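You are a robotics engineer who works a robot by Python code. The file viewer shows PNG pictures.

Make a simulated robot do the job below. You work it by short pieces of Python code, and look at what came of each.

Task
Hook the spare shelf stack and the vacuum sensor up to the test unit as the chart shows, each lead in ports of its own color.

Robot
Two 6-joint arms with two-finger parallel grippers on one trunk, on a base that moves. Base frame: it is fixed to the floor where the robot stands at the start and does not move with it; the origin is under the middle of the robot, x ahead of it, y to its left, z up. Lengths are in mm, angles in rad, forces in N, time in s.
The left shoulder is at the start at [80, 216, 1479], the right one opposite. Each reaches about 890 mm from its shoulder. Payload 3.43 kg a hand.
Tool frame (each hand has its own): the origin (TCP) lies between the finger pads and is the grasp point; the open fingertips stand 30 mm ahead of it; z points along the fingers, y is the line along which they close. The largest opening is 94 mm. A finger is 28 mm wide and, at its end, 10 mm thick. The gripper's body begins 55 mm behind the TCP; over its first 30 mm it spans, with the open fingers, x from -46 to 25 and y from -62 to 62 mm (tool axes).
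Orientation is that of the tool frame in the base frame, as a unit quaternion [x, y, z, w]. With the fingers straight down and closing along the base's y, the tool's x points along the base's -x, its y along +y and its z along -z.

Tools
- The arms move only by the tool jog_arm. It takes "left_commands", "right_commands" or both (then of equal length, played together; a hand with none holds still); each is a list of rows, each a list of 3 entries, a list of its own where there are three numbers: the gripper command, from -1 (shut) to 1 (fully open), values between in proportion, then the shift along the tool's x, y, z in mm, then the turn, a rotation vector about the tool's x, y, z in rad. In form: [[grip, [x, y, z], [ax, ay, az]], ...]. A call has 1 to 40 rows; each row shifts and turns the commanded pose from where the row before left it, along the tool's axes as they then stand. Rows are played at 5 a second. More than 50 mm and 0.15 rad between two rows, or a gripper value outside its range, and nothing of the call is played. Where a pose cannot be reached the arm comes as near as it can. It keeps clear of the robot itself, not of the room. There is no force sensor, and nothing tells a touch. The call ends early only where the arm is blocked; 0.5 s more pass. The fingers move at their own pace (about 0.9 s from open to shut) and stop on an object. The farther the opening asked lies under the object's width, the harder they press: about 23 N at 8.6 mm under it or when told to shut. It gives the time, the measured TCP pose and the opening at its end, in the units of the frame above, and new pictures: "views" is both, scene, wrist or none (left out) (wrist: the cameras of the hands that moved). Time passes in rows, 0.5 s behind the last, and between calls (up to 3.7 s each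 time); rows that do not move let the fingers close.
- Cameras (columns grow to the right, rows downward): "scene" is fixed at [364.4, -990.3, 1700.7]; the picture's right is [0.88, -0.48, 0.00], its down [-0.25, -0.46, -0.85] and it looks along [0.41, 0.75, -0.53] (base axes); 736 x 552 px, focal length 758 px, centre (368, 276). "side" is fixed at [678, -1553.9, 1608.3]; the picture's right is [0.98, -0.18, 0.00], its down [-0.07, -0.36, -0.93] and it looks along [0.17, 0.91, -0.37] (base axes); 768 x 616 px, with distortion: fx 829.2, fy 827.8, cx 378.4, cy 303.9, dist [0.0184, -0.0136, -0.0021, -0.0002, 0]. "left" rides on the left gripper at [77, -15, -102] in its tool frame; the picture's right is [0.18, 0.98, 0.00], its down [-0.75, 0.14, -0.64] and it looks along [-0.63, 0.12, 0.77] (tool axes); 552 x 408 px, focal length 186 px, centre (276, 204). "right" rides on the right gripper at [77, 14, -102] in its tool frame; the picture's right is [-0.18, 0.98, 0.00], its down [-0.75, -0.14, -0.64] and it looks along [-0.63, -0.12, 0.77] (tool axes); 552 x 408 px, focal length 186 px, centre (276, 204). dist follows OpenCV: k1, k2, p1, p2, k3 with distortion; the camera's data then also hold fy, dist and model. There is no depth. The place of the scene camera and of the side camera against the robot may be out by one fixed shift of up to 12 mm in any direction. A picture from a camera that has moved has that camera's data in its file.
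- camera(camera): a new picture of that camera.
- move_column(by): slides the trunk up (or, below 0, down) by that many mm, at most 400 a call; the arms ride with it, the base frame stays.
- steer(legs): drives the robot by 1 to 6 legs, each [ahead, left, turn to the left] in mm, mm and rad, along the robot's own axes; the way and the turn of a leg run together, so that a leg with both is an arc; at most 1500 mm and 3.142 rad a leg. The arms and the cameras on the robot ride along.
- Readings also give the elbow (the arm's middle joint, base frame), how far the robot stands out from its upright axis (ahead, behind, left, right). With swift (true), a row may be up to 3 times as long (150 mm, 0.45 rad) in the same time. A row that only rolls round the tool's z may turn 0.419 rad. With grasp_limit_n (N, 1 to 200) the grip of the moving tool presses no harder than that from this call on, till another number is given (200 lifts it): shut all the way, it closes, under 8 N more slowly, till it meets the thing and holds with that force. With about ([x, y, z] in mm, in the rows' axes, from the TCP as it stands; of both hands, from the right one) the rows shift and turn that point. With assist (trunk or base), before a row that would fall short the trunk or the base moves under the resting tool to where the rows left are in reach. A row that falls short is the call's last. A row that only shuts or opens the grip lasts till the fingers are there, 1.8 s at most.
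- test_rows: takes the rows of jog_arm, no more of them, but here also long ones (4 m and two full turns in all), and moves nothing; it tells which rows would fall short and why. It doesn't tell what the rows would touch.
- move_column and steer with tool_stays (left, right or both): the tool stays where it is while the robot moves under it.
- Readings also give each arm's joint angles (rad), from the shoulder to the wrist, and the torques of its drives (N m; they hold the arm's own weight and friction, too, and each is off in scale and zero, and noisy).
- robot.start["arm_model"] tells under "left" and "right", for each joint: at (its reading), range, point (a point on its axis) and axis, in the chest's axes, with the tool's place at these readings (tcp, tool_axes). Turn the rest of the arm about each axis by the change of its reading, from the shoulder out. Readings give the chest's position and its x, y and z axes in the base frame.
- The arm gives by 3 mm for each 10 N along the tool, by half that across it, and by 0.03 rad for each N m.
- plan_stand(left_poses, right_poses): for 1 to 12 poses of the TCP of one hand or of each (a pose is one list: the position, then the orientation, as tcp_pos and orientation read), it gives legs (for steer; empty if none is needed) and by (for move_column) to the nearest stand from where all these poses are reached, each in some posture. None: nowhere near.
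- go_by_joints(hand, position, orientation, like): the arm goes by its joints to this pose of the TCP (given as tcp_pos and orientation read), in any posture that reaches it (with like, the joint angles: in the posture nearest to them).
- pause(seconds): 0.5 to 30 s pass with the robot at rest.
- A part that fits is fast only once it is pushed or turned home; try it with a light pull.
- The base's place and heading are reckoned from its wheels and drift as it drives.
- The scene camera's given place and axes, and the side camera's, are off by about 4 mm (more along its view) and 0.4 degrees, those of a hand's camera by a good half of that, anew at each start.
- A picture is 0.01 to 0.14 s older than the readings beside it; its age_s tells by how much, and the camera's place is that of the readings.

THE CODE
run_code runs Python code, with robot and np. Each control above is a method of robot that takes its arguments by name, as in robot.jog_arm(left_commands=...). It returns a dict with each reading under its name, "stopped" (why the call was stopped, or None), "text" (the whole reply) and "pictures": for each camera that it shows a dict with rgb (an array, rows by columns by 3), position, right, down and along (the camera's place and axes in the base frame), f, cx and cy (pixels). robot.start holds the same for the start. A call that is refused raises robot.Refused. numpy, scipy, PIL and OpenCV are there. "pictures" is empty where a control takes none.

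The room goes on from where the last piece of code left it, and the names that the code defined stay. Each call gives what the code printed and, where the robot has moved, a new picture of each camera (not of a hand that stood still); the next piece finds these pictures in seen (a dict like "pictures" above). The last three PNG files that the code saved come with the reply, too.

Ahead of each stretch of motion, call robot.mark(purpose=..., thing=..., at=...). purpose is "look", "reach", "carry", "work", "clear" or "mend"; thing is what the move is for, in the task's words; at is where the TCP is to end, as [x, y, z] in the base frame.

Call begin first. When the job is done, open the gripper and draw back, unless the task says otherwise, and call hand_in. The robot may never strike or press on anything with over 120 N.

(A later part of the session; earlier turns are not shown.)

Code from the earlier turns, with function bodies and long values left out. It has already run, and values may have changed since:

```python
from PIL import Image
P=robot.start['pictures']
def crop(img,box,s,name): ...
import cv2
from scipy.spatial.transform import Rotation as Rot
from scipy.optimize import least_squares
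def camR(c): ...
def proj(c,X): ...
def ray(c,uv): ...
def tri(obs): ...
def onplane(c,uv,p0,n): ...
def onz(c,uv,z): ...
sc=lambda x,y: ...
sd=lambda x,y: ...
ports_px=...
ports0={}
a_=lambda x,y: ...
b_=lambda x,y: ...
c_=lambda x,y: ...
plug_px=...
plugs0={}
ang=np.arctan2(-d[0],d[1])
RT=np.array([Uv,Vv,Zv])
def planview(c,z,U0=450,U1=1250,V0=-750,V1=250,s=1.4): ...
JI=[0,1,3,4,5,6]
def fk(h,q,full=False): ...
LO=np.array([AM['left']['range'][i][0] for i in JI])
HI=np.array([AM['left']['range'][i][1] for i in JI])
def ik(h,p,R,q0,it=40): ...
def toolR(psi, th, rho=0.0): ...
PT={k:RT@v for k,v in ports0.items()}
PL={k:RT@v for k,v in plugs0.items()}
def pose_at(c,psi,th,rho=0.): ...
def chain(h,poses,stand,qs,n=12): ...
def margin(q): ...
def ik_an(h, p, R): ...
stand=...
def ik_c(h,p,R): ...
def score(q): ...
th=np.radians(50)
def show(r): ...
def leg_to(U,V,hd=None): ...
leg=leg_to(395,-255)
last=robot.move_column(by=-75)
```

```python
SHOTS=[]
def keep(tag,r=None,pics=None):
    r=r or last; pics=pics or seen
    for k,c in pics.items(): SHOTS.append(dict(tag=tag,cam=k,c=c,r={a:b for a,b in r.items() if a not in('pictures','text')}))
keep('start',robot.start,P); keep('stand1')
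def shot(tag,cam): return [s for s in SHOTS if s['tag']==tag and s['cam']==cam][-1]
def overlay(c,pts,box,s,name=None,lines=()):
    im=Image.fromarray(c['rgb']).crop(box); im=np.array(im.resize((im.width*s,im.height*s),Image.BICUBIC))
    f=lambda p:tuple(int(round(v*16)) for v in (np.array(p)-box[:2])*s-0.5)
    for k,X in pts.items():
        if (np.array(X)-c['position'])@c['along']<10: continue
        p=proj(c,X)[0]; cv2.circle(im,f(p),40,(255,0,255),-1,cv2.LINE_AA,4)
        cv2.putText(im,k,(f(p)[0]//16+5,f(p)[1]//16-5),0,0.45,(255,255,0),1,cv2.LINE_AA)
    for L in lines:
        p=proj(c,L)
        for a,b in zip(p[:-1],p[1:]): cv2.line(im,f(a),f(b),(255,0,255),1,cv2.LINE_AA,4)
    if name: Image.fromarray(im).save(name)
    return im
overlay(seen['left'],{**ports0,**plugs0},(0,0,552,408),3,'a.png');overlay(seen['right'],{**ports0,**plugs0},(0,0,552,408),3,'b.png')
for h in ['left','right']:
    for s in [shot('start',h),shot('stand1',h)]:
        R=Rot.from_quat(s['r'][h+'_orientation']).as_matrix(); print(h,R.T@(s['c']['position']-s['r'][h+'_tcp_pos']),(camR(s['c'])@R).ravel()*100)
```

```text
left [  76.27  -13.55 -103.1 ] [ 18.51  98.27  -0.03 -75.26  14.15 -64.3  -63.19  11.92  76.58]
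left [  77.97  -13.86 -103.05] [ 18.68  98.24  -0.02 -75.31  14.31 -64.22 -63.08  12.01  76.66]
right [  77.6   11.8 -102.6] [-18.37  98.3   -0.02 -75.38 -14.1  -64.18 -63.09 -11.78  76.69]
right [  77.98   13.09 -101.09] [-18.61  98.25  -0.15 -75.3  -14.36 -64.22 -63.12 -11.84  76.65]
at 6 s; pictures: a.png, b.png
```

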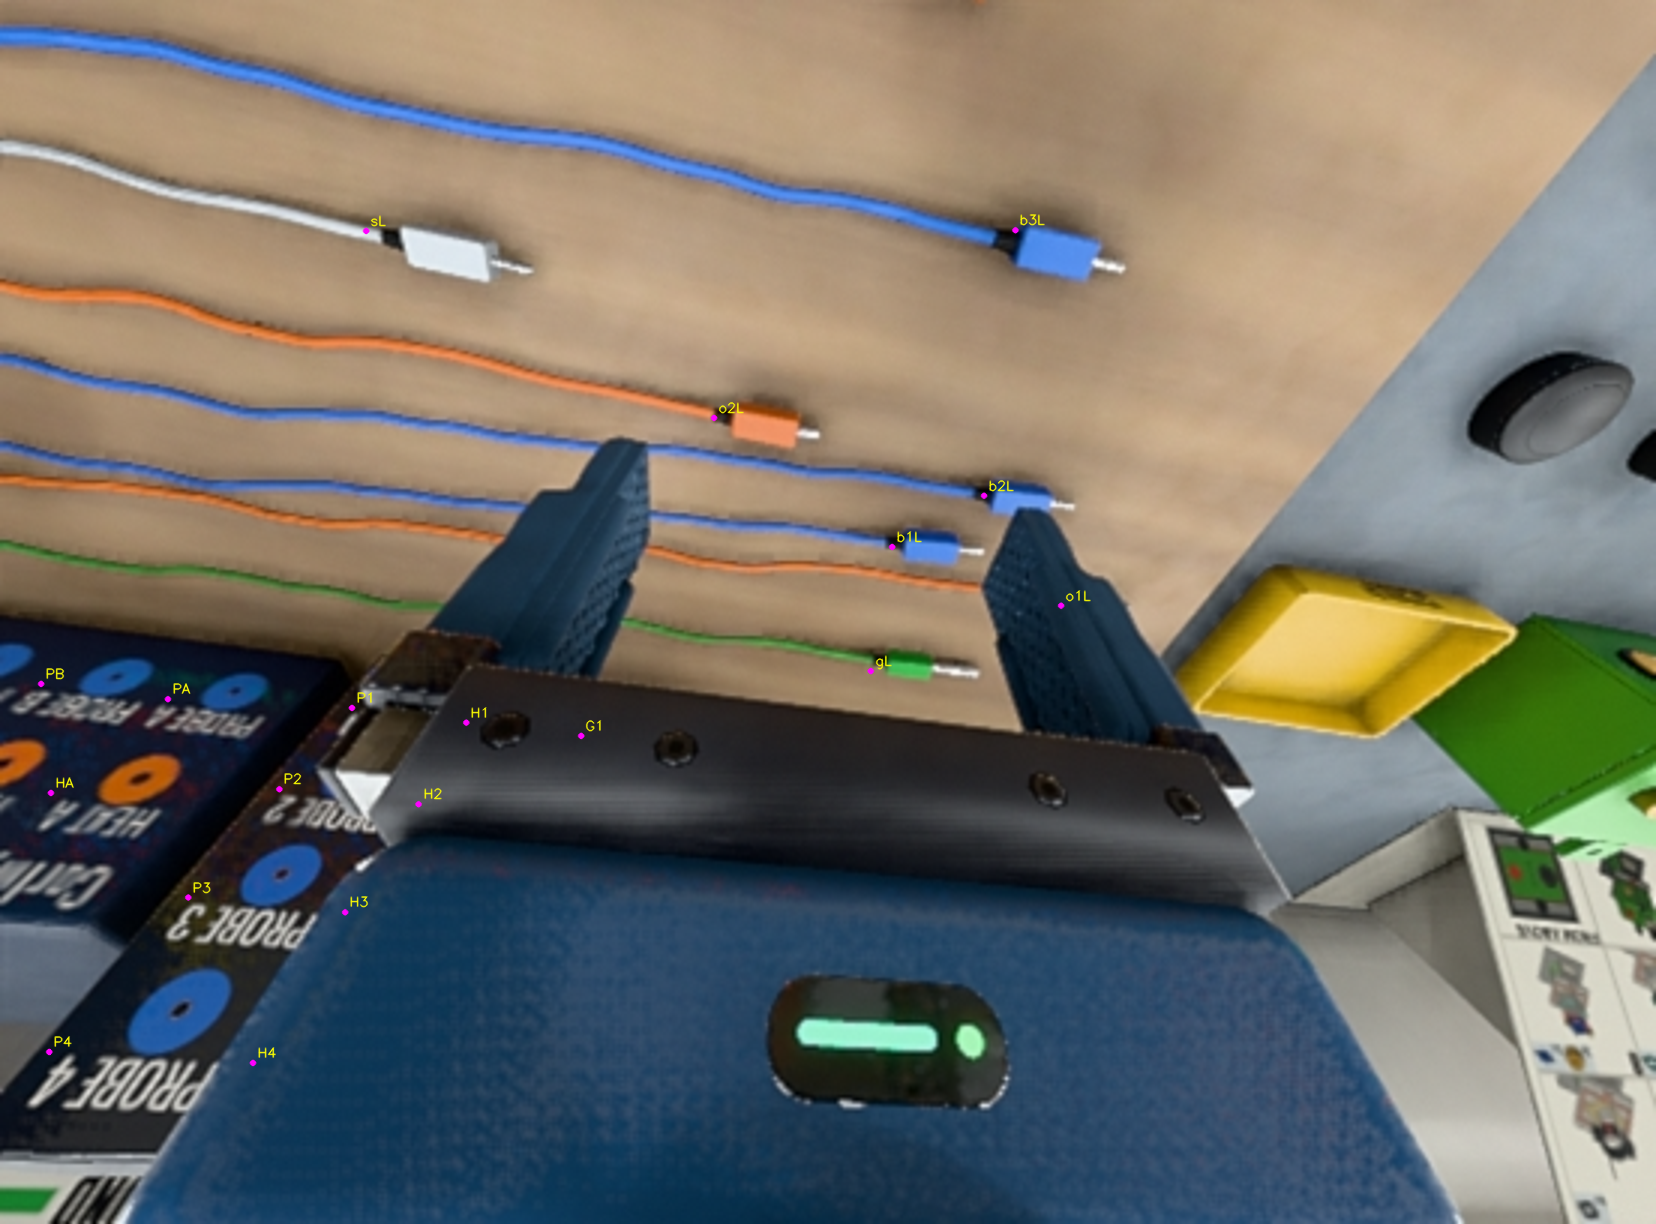

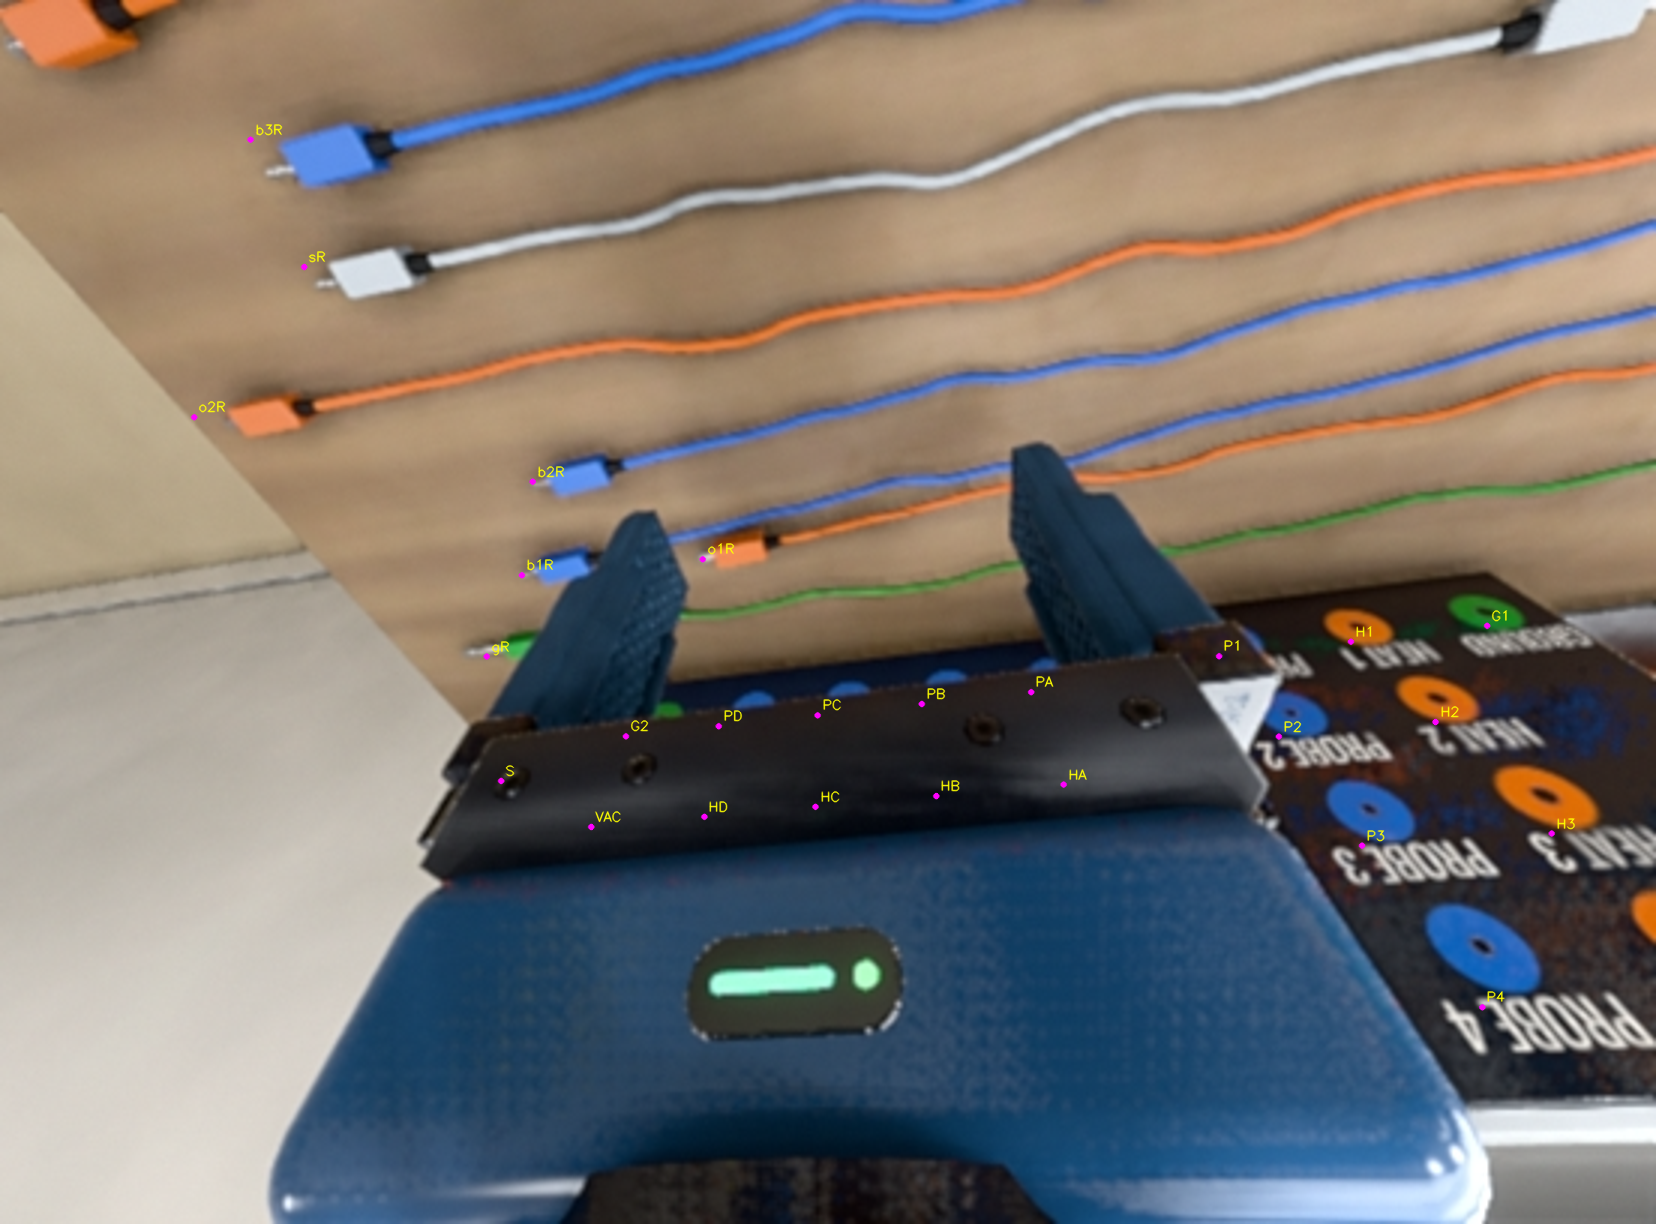

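```python
t3=lambda x,y:(x/3,y/3)
OBS=[] # (tag,cam,name,uv,sigma)
for k,(a,b) in {**ports_px,**plug_px}.items():
    OBS+= [('start','scene',k,a,0.3),('start','side',k,b,0.3)]
OBS+=[('start','side','b4L',c_(93,171),0.3),('start','side','o4L',c_(140,248),0.3),('start','scene','b4L',(128,306.5),0.7),('start','scene','o4L',(159,334),0.7)]
for k,p in {'sL':(450,254),'b3L':(1057,254),'o2L':(765,426),'b1L':(931,548),'gL':(909,664),'PB':(114,677),'PA':(235,691),'HA':(139,779),'P3':(281,875),'P4':(180,1010)}.items(): OBS.append(('stand1','left',k,t3(*p),0.5))
for k,p in {'b3R':(334,156),'sR':(374,273),'o2R':(267,415),'b2R':(581,476),'o1R':(739,550),'H1':(1358,627),'G1':(1486,612),'H2':(1438,699),'P2':(1291,714),'P3':(1370,810),'H3':(1546,796),'P4':(1482,946)}.items(): OBS.append(('stand1','right',k,t3(*p),0.5))
t2=lambda x,y:(x/2,y/2)
for k,p in {'o4L':(1043,273),'o3L':(1013,333),'o2L':(963,437),'b1L':(1055,431),'gL':(1058,467),'G1':(931,542),'H1':(884,553),'H2':(907,586),'H3':(935,624),'H4':(966,668)}.items(): OBS.append(('start','right',k,t2(*p),0.7))
for k,p in {'o4L':(541,1205),'o3L':(541,1248),'b3L':(602,1274),'o4R':(77,1282),'b4R':(190,1290),'o3R':(131,1323),'b3R':(191,1335),'sR':(203,1349),'o2R':(180,1366)}.items(): OBS.append(('start','left',k,(p[0]/2,p[1]/2-408),0.7))
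PLN=list(PL)
def portpos(g):
    Us,Vs,Zs,dv,dz,Uu,Vu,Zu,du,dzu,Ux,Vx,Zx=g; o={}
    for i in range(4): o['H%d'%(i+1)]=np.array([Us,Vs,Zs+dz*i]); o['P%d'%(i+1)]=np.array([Us,Vs-dv,Zs+dz*i])
    o['G1']=np.array([Us,Vs+dv,Zs])
    for i,(a,b) in enumerate(zip(['PA','PB','PC','PD','G2'],['HA','HB','HC','HD','VAC'])): o[a]=np.array([Uu,Vu-du*i,Zu]); o[b]=np.array([Uu,Vu-du*i,Zu+dzu])
    o['S']=np.array([Ux,Vx,Zx]); return o
def mkcam(c,pos,Rm):
    d=dict(c); d['position']=np.array(pos); d['right'],d['down'],d['along']=Rm; return d
def to_bench(c,st):  # st=(dU,dV,dang): X_bench=Rz(-(ang+dang)) X + d
    Rz=Rot.from_euler('z',-(ang+st[2])).as_matrix()
    return mkcam(c,Rz@c['position']+[st[0],st[1],0],camR(c)@Rz.T)
def perturb(c,d): # d in camera axes
    Rm=camR(c); return mkcam(c,c['position']+Rm.T@d[:3],Rot.from_rotvec(d[3:]).as_matrix().T@Rm)
def unpack(x):
    g=x[:13]; zp=x[13]; pl={k:np.r_[x[14+2*i:16+2*i],zp] for i,k in enumerate(PLN)}; i=54
    st={'stand1':np.r_[0,0,x[i]],'start':x[i+1:i+4]}; i+=4
    cd={k:x[i+6*j:i+6*j+6] for j,k in enumerate(['scene','side','left','right'])}
    return g,pl,st,cd
def res(x):
    g,pl,st,cd=unpack(x); L={**portpos(g),**pl}; r=[]; C={}
    for tag,cam,k,uv,s in OBS:
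        if (tag,cam) not in C: C[tag,cam]=perturb(to_bench(shot(tag,cam)['c'],st[tag]),cd[cam])
        r+=list((proj(C[tag,cam],L[k])[0]-uv)/s)
    for k in cd: r+=list(cd[k]/([9,9,9,.006,.006,.006] if k in('scene','side') else [1.5,1.5,1.5,.003,.003,.003]))
    return np.array(r)
x0=np.r_[1013,-148,852,58,48,1022.5,-294,852,55,54,1048,-604,852,822,np.concatenate([PL[k][:2] for k in PLN]),np.zeros(4+24)]
sol=least_squares(res,x0,x_scale='jac',loss='soft_l1'); g,pl,st,cd=unpack(sol.x)
print('rms',np.sqrt(np.mean(sol.fun**2)));print(g);print({k:v.round(4).tolist() for k,v in st.items()});print({k:v.round(4).tolist() for k,v in cd.items()})
for k in pl: print(k,pl[k],end='; ')
cov=np.linalg.inv(sol.jac.T@sol.jac); print('\nsd',np.sqrt(np.diag(cov))[:14])
print([(o[:3],(sol.fun[2*i:2*i+2]*o[4]).round(1).tolist()) for i,o in enumerate(OBS) if np.abs(sol.fun[2*i:2*i+2]).max()>1.6])
```

```text
rms 0.5233872569901001
[1024.35 -121.4   835.36   59.44   48.07 1033.44 -271.53  837.4    56.     54.15 1060.06 -586.15  839.31]
{'stand1': [0.0, 0.0, -0.0064], 'start': [-5.099, 4.4853, -0.005]}
{'scene': [0.1611, 4.3007, 1.5725, 0.0012, -0.0015, -0.0068], 'side': [4.752, 6.0572, 4.0947, -0.0006, -0.0004, -0.0004], 'left': [0.3807, -1.2312, 1.9799, -0.005, -0.0027, -0.0011], 'right': [-0.3981, 1.7696, -3.9464, 0.0037, -0.0032, -0.0003]}
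gL [970.4   92.12 806.59]; gR [ 988.01 -569.16  806.59]; o1L [904.76 172.82 806.59]; o1R [ 944.33 -426.72  806.59]; b1L [887.86  78.44 806.59]; b1R [ 938.04 -521.38  806.59]; b2L [854.19 110.98 806.59]; b2R [ 891.59 -489.3   806.59]; o2L [842.6   -9.87 806.59]; o2R [ 841.33 -611.39  806.59]; sL [ 803.09 -126.58  806.59]; sR [ 801.22 -528.09  806.59]; b3L [760.48  83.01 806.59]; b3R [ 768.38 -518.78  806.59]; o3L [701.89  23.16 806.59]; o3R [ 727.31 -577.88  806.59]; b4R [ 682.3  -435.71  806.59]; o4R [ 641.62 -565.35  806.59]; b4L [661.93 165.51 806.59]; o4L [642.12  37.22 806.59]; 
sd [2.65 3.82 2.68 0.4  0.23 2.82 3.83 2.67 0.25 0.38 3.47 4.2  2.91 2.76]
[(('start', 'side', 'o2R'), [-0.0, 0.6]), (('stand1', 'right', 'G1'), [0.9, -0.1]), (('start', 'left', 'o4L'), [1.5, -0.0]), (('start', 'left', 'o3L'), [1.3, -0.2])]
at 6 s; pictures: none, as the robot has not moved
```

```python
def toolcam(h):
    ps=[];Rs=[]
    for s in SHOTS:
        if s['cam']==h:
            R=Rot.from_quat(s['r'][h+'_orientation']).as_matrix(); ps.append(R.T@(s['c']['position']-s['r'][h+'_tcp_pos'])); Rs.append(camR(s['c'])@R)
    return mkcam(shot('start',h)['c'],np.mean(ps,0),Rot.from_matrix(np.array(Rs)).mean().as_matrix())
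TC={h:toolcam(h) for h in ['left','right']}
TC['left']['position']=np.array([77,-14.5,-102.]);TC['right']['position']=np.array([77,14.,-102.])
rows=[]
for h in ['left','right']:
    ims=[]
    for sy in [-1,1]:
        c=dict(TC[h]); c['rgb']=shot('start',h)['c']['rgb']
        L=[[(14,47*sy,-30),(14,47*sy,30),(-14,47*sy,30),(-14,47*sy,-30)],[(14,47*sy,30),(14,57*sy,30),(14,57*sy,-30)]]
        p=proj(c,[0,50*sy,10])[0].astype(int); box=(p[0]-35,p[1]-45,p[0]+35,p[1]+35); print(h,sy,box)
        ims.append(overlay(c,{},box,9,None,L))
    rows.append(np.hstack(ims))
Image.fromarray(np.vstack(rows)).save('a.png')
```

```text
left -1 (np.int64(170), np.int64(131), np.int64(240), np.int64(211))
left 1 (np.int64(305), np.int64(152), np.int64(375), np.int64(232))
right -1 (np.int64(177), np.int64(152), np.int64(247), np.int64(232))
right 1 (np.int64(311), np.int64(131), np.int64(381), np.int64(211))
at 6 s; pictures: a.png
```

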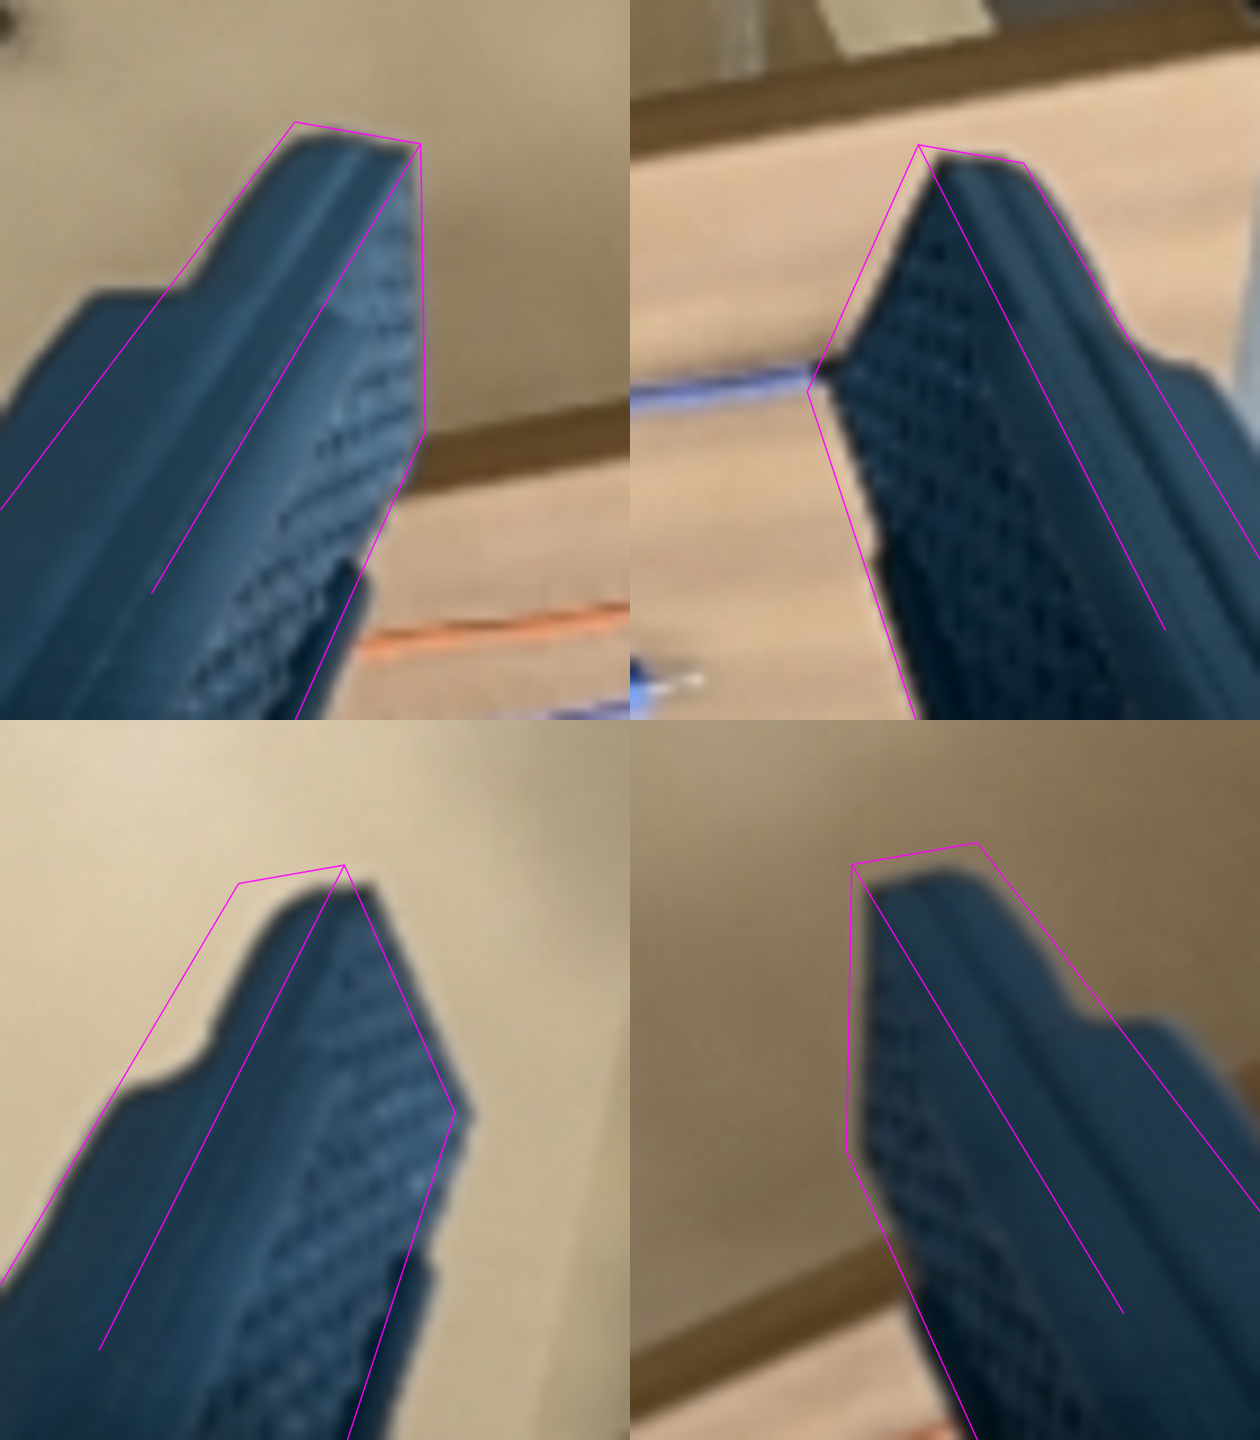

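```python
FING=[('left',(1,-47),(215.9,147.7)),('left',(-1,-47),(216.8,179.3)),('left',(1,47),(339.1,169.0)),('left',(-1,47),(327.0,194.8)),
('right',(1,-47),(218.7,170.1)),('right',(-1,-47),(229.9,195.9)),('right',(1,47),(337.2,149.8)),('right',(-1,47),(336.7,179.0))]
def res2(x):
    r=list(res(x[:-1])); g,pl,st,cd=unpack(x[:-1]); hw=x[-1]
    for h,(sx,y),uv in FING: r+=list((proj(perturb(TC[h],cd[h]),[sx*hw,y,30])[0]-uv)/0.4)
    return np.array(r)
sol=least_squares(res2,np.r_[sol.x[:82],13],x_scale='jac',loss='soft_l1'); g,pl,st,cd=unpack(sol.x[:-1])
print('rms',np.sqrt(np.mean(sol.fun**2)),'hw',sol.x[-1],sol.fun[-16:]*0.4);print(g);print({k:v.round(4).tolist() for k,v in st.items()});print({k:v.round(4).tolist() for k,v in cd.items()})
cov=np.linalg.inv(sol.jac.T@sol.jac); print('sd',np.sqrt(np.diag(cov))[:14]); print(pl['b1R'],pl['o1L'])
PT=portpos(g);PL=dict(pl);CD=dict(cd);ST=st['stand1'].copy()
FC={k:perturb(to_bench(P[k],st['start']),cd[k]) for k in ['scene','side']}
for n,(a,b) in {'stack TR':(sc(403,193),sd(277,186)),'stack TL':(sc(70,75),sd(75,96)),'stack BR':(sc(390,632),sd(274,610)),'unit TL':(sc(460,346),sd(326,334)),'unit TR':(sc(1087,586),sd(737,542)),'unit BR':(sc(1045,903),sd(722,864)),'sens TR':(sc(1333,808),sd(941,774)),'sens TL':(sc(1143,731),sd(809,703))}.items():
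    print(n,tri([(FC['scene'],a),(FC['side'],b)])[0])
```

```text
rms 0.5531514057728317 hw 13.27111897141155 [-0.    0.14 -0.17 -0.56  0.09  0.06  0.02  0.84  0.12  0.08  0.14 -0.13 -0.13 -0.41 -0.2   0.06]
[1025.07 -119.75  832.99   59.51   48.1  1034.21 -269.91  835.05   56.01   54.15 1060.84 -584.59  836.93]
{'stand1': [0.0, 0.0, -0.0089], 'start': [-4.6707, 5.6627, -0.007]}
{'scene': [-0.4421, 6.941, 1.8171, 0.0013, -0.0004, -0.0056], 'side': [2.7418, 9.1029, 3.8003, -0.0004, 0.0011, 0.0003], 'left': [-0.2012, -1.4701, 3.7764, -0.0035, -0.0033, 0.0016], 'right': [-1.3184, 0.005, -2.1269, 0.0034, -0.0036, 0.0014]}
sd [0.8  3.09 0.68 0.34 0.17 1.19 3.11 0.69 0.17 0.34 2.28 3.36 1.39 0.8 ]
[ 938.82 -519.84  804.23] [905.52 174.68 804.23]
stack TR [1021.41 -219.12 1017.76]
stack TL [1027.96  -33.5  1011.73]
stack BR [1024.78 -213.21  805.77]
unit TL [1034.83 -239.33  950.16]
unit TR [1036.44 -527.16  950.13]
unit BR [1037.76 -526.09  804.4 ]
sens TR [1064.11 -622.73  878.87]
sens TL [1064.08 -544.33  878.63]
at 6 s; pictures: none, as the robot has not moved
```

```python
from scipy.spatial.transform import Slerp
from scipy.interpolate import CubicSpline,PchipInterpolator
TH=np.radians(55); ZT=796.5
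def Rob(): return Rot.from_euler('z',-(ang+ST[2])).as_matrix()
def o2b(p): return Rob()@np.array(p,float)+[ST[0],ST[1],0]
def b2o(p): return Rob().T@(np.array(p,float)-[ST[0],ST[1],0])
def meas(h,r=None):
    r=r or last; return o2b(r[h+'_tcp_pos']),Rob()@Rot.from_quat(r[h+'_orientation']).as_matrix()
CMD={h:meas(h) for h in ['left','right']}; GR={'left':1.,'right':1.}
def gcmd(w): return float(np.clip(w/94*2-1,-1,1))
def mark(purpose,thing,p): robot.mark(purpose=purpose,thing=thing,at=[round(float(v),1) for v in b2o(p)])
def densify(poses,m=400):
    P_=np.array([p for p,R in poses]); Rs=Rot.from_matrix(np.array([R for p,R in poses]))
    seg=np.array([max(np.linalg.norm(P_[i+1]-P_[i])/36,(Rs[i+1]*Rs[i].inv()).magnitude()/0.125,1e-6) for i in range(len(poses)-1)])
    s=np.r_[0,np.cumsum(seg)]; u=np.linspace(0,s[-1],m)
    return s,PchipInterpolator(s,P_,axis=0),Slerp(s,Rs)
def timing(L,n=None,ramp=2):
    n=n or int(np.ceil(L+ramp*0.6)); n=max(n,1)
    w=np.minimum(1,np.minimum(np.arange(1,n+1),np.arange(n,0,-1))/(ramp+0.5)); return np.cumsum(w)/w.sum()
def plan(way,n=None,ramp=2):
    D={h:densify([CMD[h]]+list(w)) for h,w in way.items()}
    L=max(d[0][-1] for d in D.values())
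    while True:
        u=timing(L,n,ramp); out={h:[(d[1](min(v,1)*d[0][-1]),d[2](min(v,1)*d[0][-1]).as_matrix()) for v in u] for h,d in D.items()}
        ok=all(np.linalg.norm(r[1])<49 and np.linalg.norm(r[2])<0.148 for h in out for r in rows_of(h,out[h],0))
        if ok: return out
        n=len(u)+1
def rows_of(h,poses,grip):
    p,R=CMD[h]; rows=[]; gs=np.broadcast_to(grip,len(poses))
    for (p1,R1),g_ in zip(poses,gs):
        rows.append([float(g_),[float(v) for v in R.T@(p1-p)],[float(v) for v in Rot.from_matrix(R.T@R1).as_rotvec()]]); p,R=p1,R1
    return rows
def boxpts(x,y,z,st=8):
    g=[np.linspace(a,b,max(2,int((b-a)/st)+1)) for a,b in (x,y,z)]; return np.array(np.meshgrid(*g)).reshape(3,-1).T
def handpts(h,w):
    cy=TC[h]['position'][1]; a=np.linspace(0,2*np.pi,20)
    return {'fing':np.vstack([boxpts((-13.3,13.3),(s*w/2+min(0,s*10),s*w/2+max(0,s*10)),(-55,30)) for s in(-1,1)]+[boxpts((-14,14),(-w/2-16,w/2+16),(-55,8))]),
     'body':boxpts((-25,25),(-60,60),(-105,-55)),'box':boxpts((-46,-25),(-25,25),(-102,-60)),'cam':boxpts((62,97),(cy-18,cy+18),(-125,-92)),
     'wrist':np.vstack([np.c_[43*np.cos(a),43*np.sin(a),np.full(20,z)] for z in(-108,-135,-170)]+[np.array([0,0,-210])+48*Rot.random(150,random_state=1).apply([1,0,0])])}
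PLUGGED=[]
def obstacles():
    O={'table':([600,-660,700],[1280,245,ZT]),'stack':([PT['H1'][0],-217,ZT],[1070,-30,1016]),'shelves':([1068,-217,ZT],[1280,230,1005]),'unit':([PT['PA'][0],-528,ZT],[1200,-238,951]),'sensor':([PT['S'][0],-625,ZT],[1180,-544,880])}
    for k in PLUGGED: O[k]=(PT[k]+[-38,-8,-8],PT[k]+[0,8,8])
    return O
def clearance(h,poses,w=30):
    HP=handpts(h,w); best={}
    for i,(p,R) in enumerate(poses):
        for pn,X in HP.items():
            Y=X@R.T+p
            for on,(lo,hi) in obstacles().items():
                d=np.maximum(np.array(lo)-Y,Y-np.array(hi)); dd=(np.linalg.norm(np.maximum(d,0),axis=1)+np.minimum(d.max(1),0)).min()
                if dd<best.get((pn,on),(25,))[0]: best[pn,on]=(round(float(dd),1),i)
    return best
def joints(h,poses):
    c=o2b(last['chest position']); Rc=Rob()@np.array(last['chest axes']).T
    q=[ik_c(h,Rc.T@(p-c),Rc.T@R) for p,R in poses]
    if any(v is None for v in q): return 'OUT OF REACH at %s'%[i for i,v in enumerate(q) if v is None]
    q=np.array(q); return 'j4 min %.2f j6 %.2f..%.2f j7 end %.2f'%(q[:,2].min(),q[:,4].min(),q[:,4].max(),q[-1,5])
def check(pl_,w=30,test=True):
    for h in pl_: print(h,len(pl_[h]),'rows',joints(h,pl_[h]),clearance(h,pl_[h],w))
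    if test: print(robot.test_rows(**{h+'_commands':rows_of(h,pl_[h],GR[h]) for h in pl_})['text'][:700])
HIST=[]
def play(pl_,grips=None,views=None,quiet=False,**kw):
    global last
    grips=grips or {}; a={h+'_commands':rows_of(h,pl_[h],grips.get(h,GR[h])) for h in pl_}
    if views: a['views']=views
    last=robot.jog_arm(**a,**kw)
    for h in pl_:
        CMD[h]=pl_[h][-1]; GR[h]=a[h+'_commands'][-1][0]
        p,R=meas(h); HIST.append((h,CMD[h],(p,R),{k:v for k,v in last.items() if k not in('pictures','text')}))
        if not quiet: print(h,'t',last['time_s'],'tcp',p,'err',p-CMD[h][0],'rot err mrad',Rot.from_matrix(R@CMD[h][1].T).as_rotvec()*1000,'w',last[h+'_width'],'q',np.array(last[h+'_joint angles'])[JI],'tq',np.array(last[h+'_joint torques'])[JI],'cz',last['chest position'][2])
    if last['stopped']: print('STOPPED',last['stopped'],last['text'][:600])
    return last
def grasp_pose(c,psi,up=0.,ahead=4.5,dz=4.3):
    R=toolR(psi,TH); d=np.array([np.cos(psi),np.sin(psi),0]); tip=np.array(c,float)+ahead*d+[0,0,dz+up]; return tip-30*R[:,2],R
pR=grasp_pose(PL['b1R'],-np.pi/2+0.05,up=35); pL=grasp_pose(PL['o1L'],np.pi/2,up=35)
pl_=plan({'left':[pL],'right':[pR]}); check(pl_,60); print(CMD['left'][0],pL[0],CMD['right'][0],pR[0])
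```

```text
left 16 rows j4 min 1.18 j6 -2.03..-1.45 j7 end -1.48 {}
right 16 rows j4 min 1.01 j6 -2.05..-1.65 j7 end -1.27 {}
left hand would fall short: row 3 (row 3: joint 5 at its end (1 is at the shoulder); short by 12.0 mm and 0.122 rad; another posture of the arm reaches the last pose; with assist the robot looks for a place from which the rows are in reach)
right hand would fall short: row 3, 4, 6 (row 3: joint 5 at its end (1 is at the shoulder); short by 11.0 mm and 0.122 rad; another posture of the arm reaches the last pose; with assist the robot looks for a place from which the rows are in reach)
[823.6   15.13 937.9 ] [905.52 154.61 860.73] [ 875.23 -362.96  943.5 ] [ 937.82 -499.79  860.73]
at 6 s; pictures: scene, side
```

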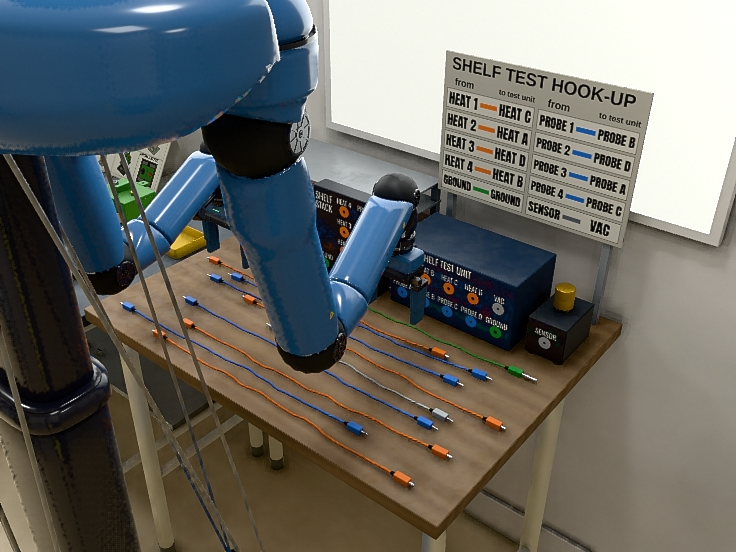

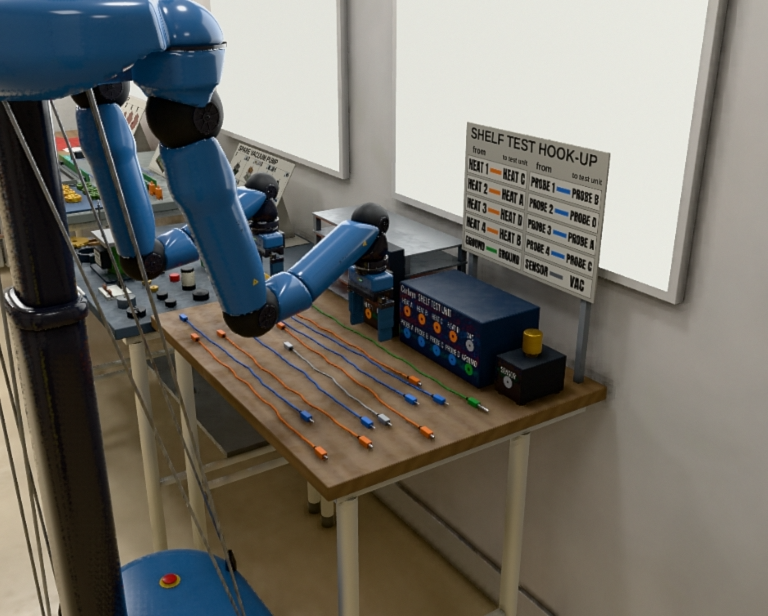

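```python
def jway(h,goal,k=6):
    c=o2b(last['chest position']); Rc=Rob()@np.array(last['chest axes']).T
    qa=np.array(last[h+'_joint angles'])[JI]; qa,_=ik(h,Rc.T@(CMD[h][0]-c),Rc.T@CMD[h][1],qa)
    qb,_=ik(h,Rc.T@(goal[0]-c),Rc.T@goal[1],ik_c(h,Rc.T@(goal[0]-c),Rc.T@goal[1]))
    out=[]
    for s in np.linspace(0,1,k+1)[1:-1]:
        p,R=fk(h,qa+(qb-qa)*s); out.append((Rc@p+c,Rc@R))
    return out+[goal]
pl_=plan({'left':jway('left',pL),'right':jway('right',pR)}); check(pl_,60,False)
t=robot.test_rows(**{h+'_commands':rows_of(h,pl_[h],1) for h in pl_})['text']; print(t)
if 'fall short' not in t:
    n=len(pl_['left']); gs=np.linspace(1,gcmd(30),n)
    mark('reach','blue probe lead, right plug',pR[0])
    play(pl_,{'left':gs,'right':gs})
```

```text
left 16 rows j4 min 1.18 j6 -1.99..-1.45 j7 end -1.48 {}
right 16 rows j4 min 1.01 j6 -1.98..-1.65 j7 end -1.27 {}
every row is in reach
left t 9.8 tcp [904.39 155.37 860.2 ] err [-1.13  0.76 -0.53] rot err mrad [-0.88  0.87 -1.68] w 30.3 q [ 0.03  0.24  1.18 -0.97 -1.45 -1.48] tq [-1.36 10.98  6.39 -1.3  -0.09  0.15] cz 1403.9
right t 9.8 tcp [ 935.96 -499.9   861.  ] err [-1.86 -0.1   0.27] rot err mrad [ 0.67 -1.24  0.42] w 30.1 q [-0.27  0.35  1.02 -0.92 -1.64 -1.27] tq [ 0.33 15.87  5.87 -0.94 -0.37  0.04] cz 1403.9
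at 10 s; pictures: scene, right, left, side
```

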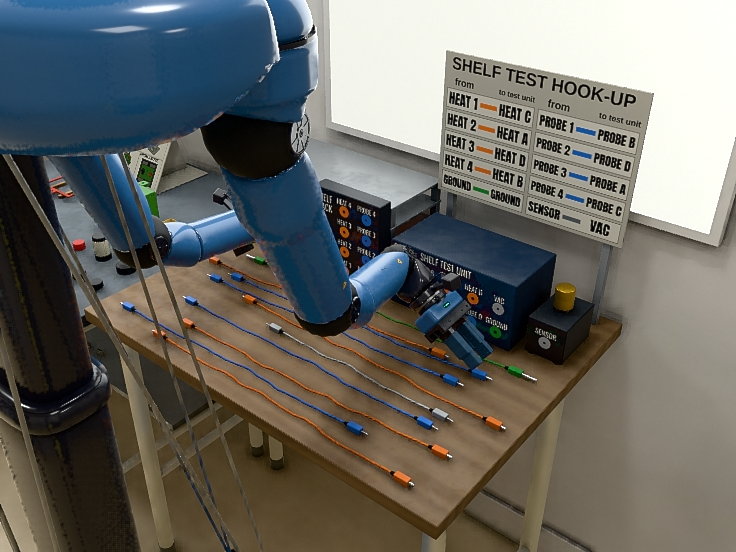

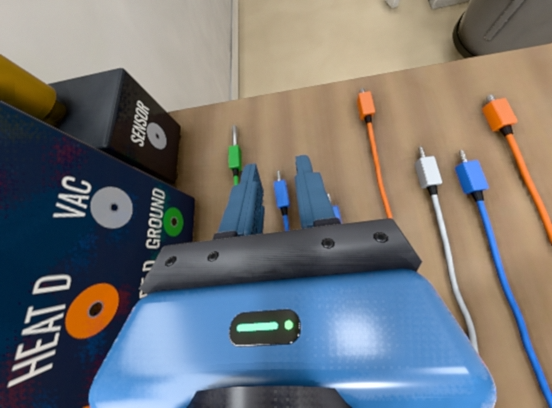

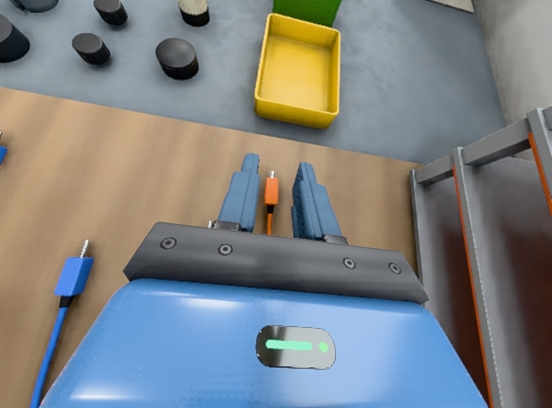

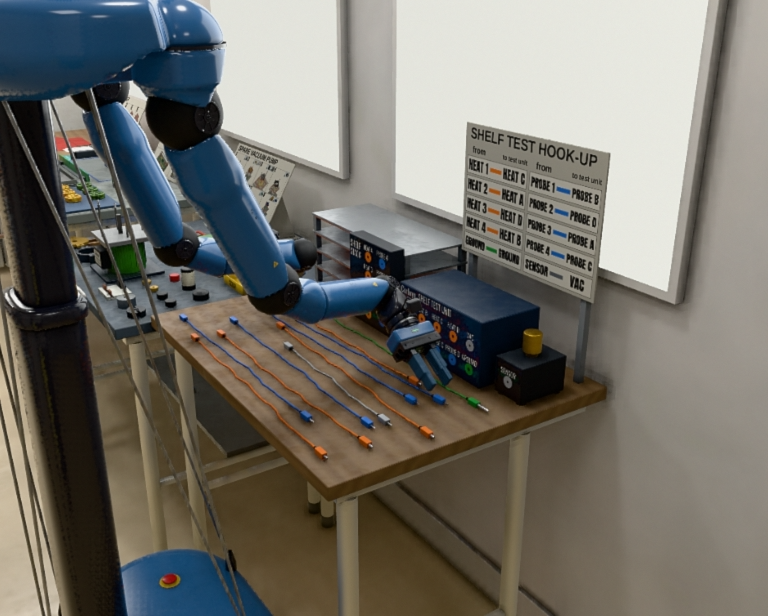

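```python
keep('hover1')
from scipy.ndimage import map_coordinates
from scipy.spatial import ConvexHull
STS={'start':st['start'].copy(),'stand1':ST.copy(),'hover1':ST.copy()}
def bcam(s,stv=None,cd_=None,dn=None):
    c=perturb(to_bench(s['c'],STS.get(s['tag'],ST) if stv is None else stv),CD[s['cam']] if cd_ is None else cd_)
    return c if dn is None else perturb(c,dn)
def lin(rgb): return (rgb.astype(float)/255)**1.5
def edge_search(img,p,n,w=2.5):
    t=np.linspace(-w,w,int(w*8)+1); tt=np.array([-n[1],n[0]])
    pts=(p[None,None]+t[:,None,None]*n+np.array([-.5,0,.5])[None,:,None]*tt)-0.5
    if pts[...,0].min()<0 or pts[...,1].min()<0 or pts[...,0].max()>img.shape[1]-1 or pts[...,1].max()>img.shape[0]-1: return None
    pr=np.stack([map_coordinates(img[...,k],[pts[...,1],pts[...,0]],order=1).mean(1) for k in range(3)],1)
    a=pr[:3].mean(0);b=pr[-3:].mean(0);d=a-b
    if np.linalg.norm(d)<0.08: return None
    f=(pr-b)@d/(d@d); off=np.abs(pr-b-f[:,None]*d).max()/np.linalg.norm(d)
    i=np.where((f[:-1]>=.5)&(f[1:]<.5))[0]
    if len(i)!=1 or f.max()>1.35 or f.min()<-.35 or off>0.35: return None
    i=i[0]; return t[i]+(t[i+1]-t[i])*(f[i]-.5)/(f[i]-f[i+1]),a,b
def iscol(c,k):
    r,g_,b=np.maximum(c,1e-4)**(1/1.5)
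    if k=='o': return r>0.4 and r>1.45*g_ and r>2.1*b
    if k=='b': return b>0.36 and b>1.6*r and b>1.22*g_
    if k=='g': return g_>0.22 and g_>1.3*r and g_>1.3*b
    if k=='s': return min(r,g_,b)>0.42 and b>0.9*r and b<1.3*r
def pcol(k): return {'H':'o','P':'b','G':'g','S':'s','V':'s'}[k[0]] if k[0].isupper() else k[0]
def handmask(h,w):
    c=perturb(TC[h],CD[h]); m=np.zeros((408,552),np.uint8)
    parts=[boxpts((-14.5,14.5),(s*w/2+min(0,s*10.5),s*w/2+max(0,s*10.5)),(-55,30.5),99) for s in(-1,1)]+[boxpts((-15,15),(s*w/2+min(0,s*16),s*w/2+max(0,s*16)),(-55,8),99) for s in(-1,1)]+[boxpts((-25,25),(-54,54),(-70,-53),99),boxpts((-25,26),(-57,57),(-120,-66),99)]
    for X in parts: cv2.fillConvexPoly(m,cv2.convexHull((proj(c,X)-.5).round().astype(np.int32)),1)
    return cv2.dilate(m,np.ones((5,5),np.uint8))
def inmask(m,p): return m is not None and 0<=p[0]<552 and 0<=p[1]<408 and m[int(p[1]),int(p[0])]>0
def ring_obs(c,k,m,rr,w=2.5,n=36):
    X=PT[k]
    if (X-c['position'])@c['along']<25: return []
    a=np.linspace(0,2*np.pi,n,endpoint=False); u=np.c_[0*a,np.cos(a),np.sin(a)]; p=proj(c,X+rr*u); tg=np.roll(p,-1,0)-np.roll(p,1,0); pc=proj(c,X)[0]; img=c['lin']; out=[]
    if np.linalg.norm(p-pc,axis=1).min()<3.6: return []
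    for i in range(n):
        nn=np.array([tg[i,1],-tg[i,0]]);nn/=np.linalg.norm(nn); nn*=np.sign(nn@(p[i]-pc))
        if inmask(m,p[i]): continue
        e=edge_search(img,p[i],nn,w)
        if e and iscol(e[1],pcol(k)) and e[1].sum()>1.8*e[2].sum(): out.append((u[i],p[i]+e[0]*nn,nn))
    return out
CORN=np.array([[x,y,z] for x in(-.5,.5) for y in(-.5,.5) for z in(-.5,.5)])
def box_obs(c,ctr,R,dims,col,m,w=2.5):
    X=ctr+(CORN*dims)@R.T
    if ((X-c['position'])@c['along']).min()<25: return []
    p=proj(c,X); hv=ConvexHull(p).vertices; pc=p.mean(0); out=[]
    for a,b in zip(hv,np.roll(hv,-1)):
        L=np.linalg.norm(p[b]-p[a])
        if L<4: continue
        nn=np.array([(p[b]-p[a])[1],-(p[b]-p[a])[0]])/L; nn*=np.sign(nn@(p[a]-pc))
        for s in np.arange(1.8,L-1.7,1.3)/L:
            u=CORN[a]+(CORN[b]-CORN[a])*s; q=proj(c,ctr+R@(u*dims))[0]
            if abs(u[0])==.5 and abs(u[1])<0.33: continue   # pin or boot may cover it
            if inmask(m,q): continue
            e=edge_search(c['lin'],q,nn,w)
            if e and iscol(e[1],col) and not iscol(e[2],col): out.append((u,q+e[0]*nn,nn))
    return out
def boxlines(ctr,R,dims):
    X=ctr+(CORN*dims)@R.T; return [X[[i,j]] for i in range(8) for j in range(i) if np.abs(CORN[i]-CORN[j]).sum()==1]
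def ringline(k,rr): a=np.linspace(0,2*np.pi,40); return PT[k]+rr*np.c_[0*a,np.cos(a),np.sin(a)]
Rz=lambda a:Rot.from_euler('z',a).as_matrix()
PSI={k:(np.pi/2 if k[-1]=='L' else -np.pi/2) for k in PL}; DIM=np.array([30,16,16.]); RR=14.
for h in ['left','right']:
    s=shot('hover1',h); c=bcam(s); print(h,CMD[h][1].T@(to_bench(s['c'],ST)['position']-CMD[h][0]))
    L=[ringline(k,RR) for k in PT if (PT[k]-c['position'])@c['along']>25]
    for k in PL:
        if (PL[k]-c['position'])@c['along']>40: L+=boxlines(PL[k],Rz(PSI[k]),DIM)
    overlay(c,{},(30,70,530,350) if h=='right' else (0,120,340,330),3 if h=='right' else 4,h[0]+'.png',L)
```

```text
left [  76.95  -14.96 -102.23]
right [ 76.22  16.68 -99.6 ]
at 10 s; pictures: l.png, r.png
```

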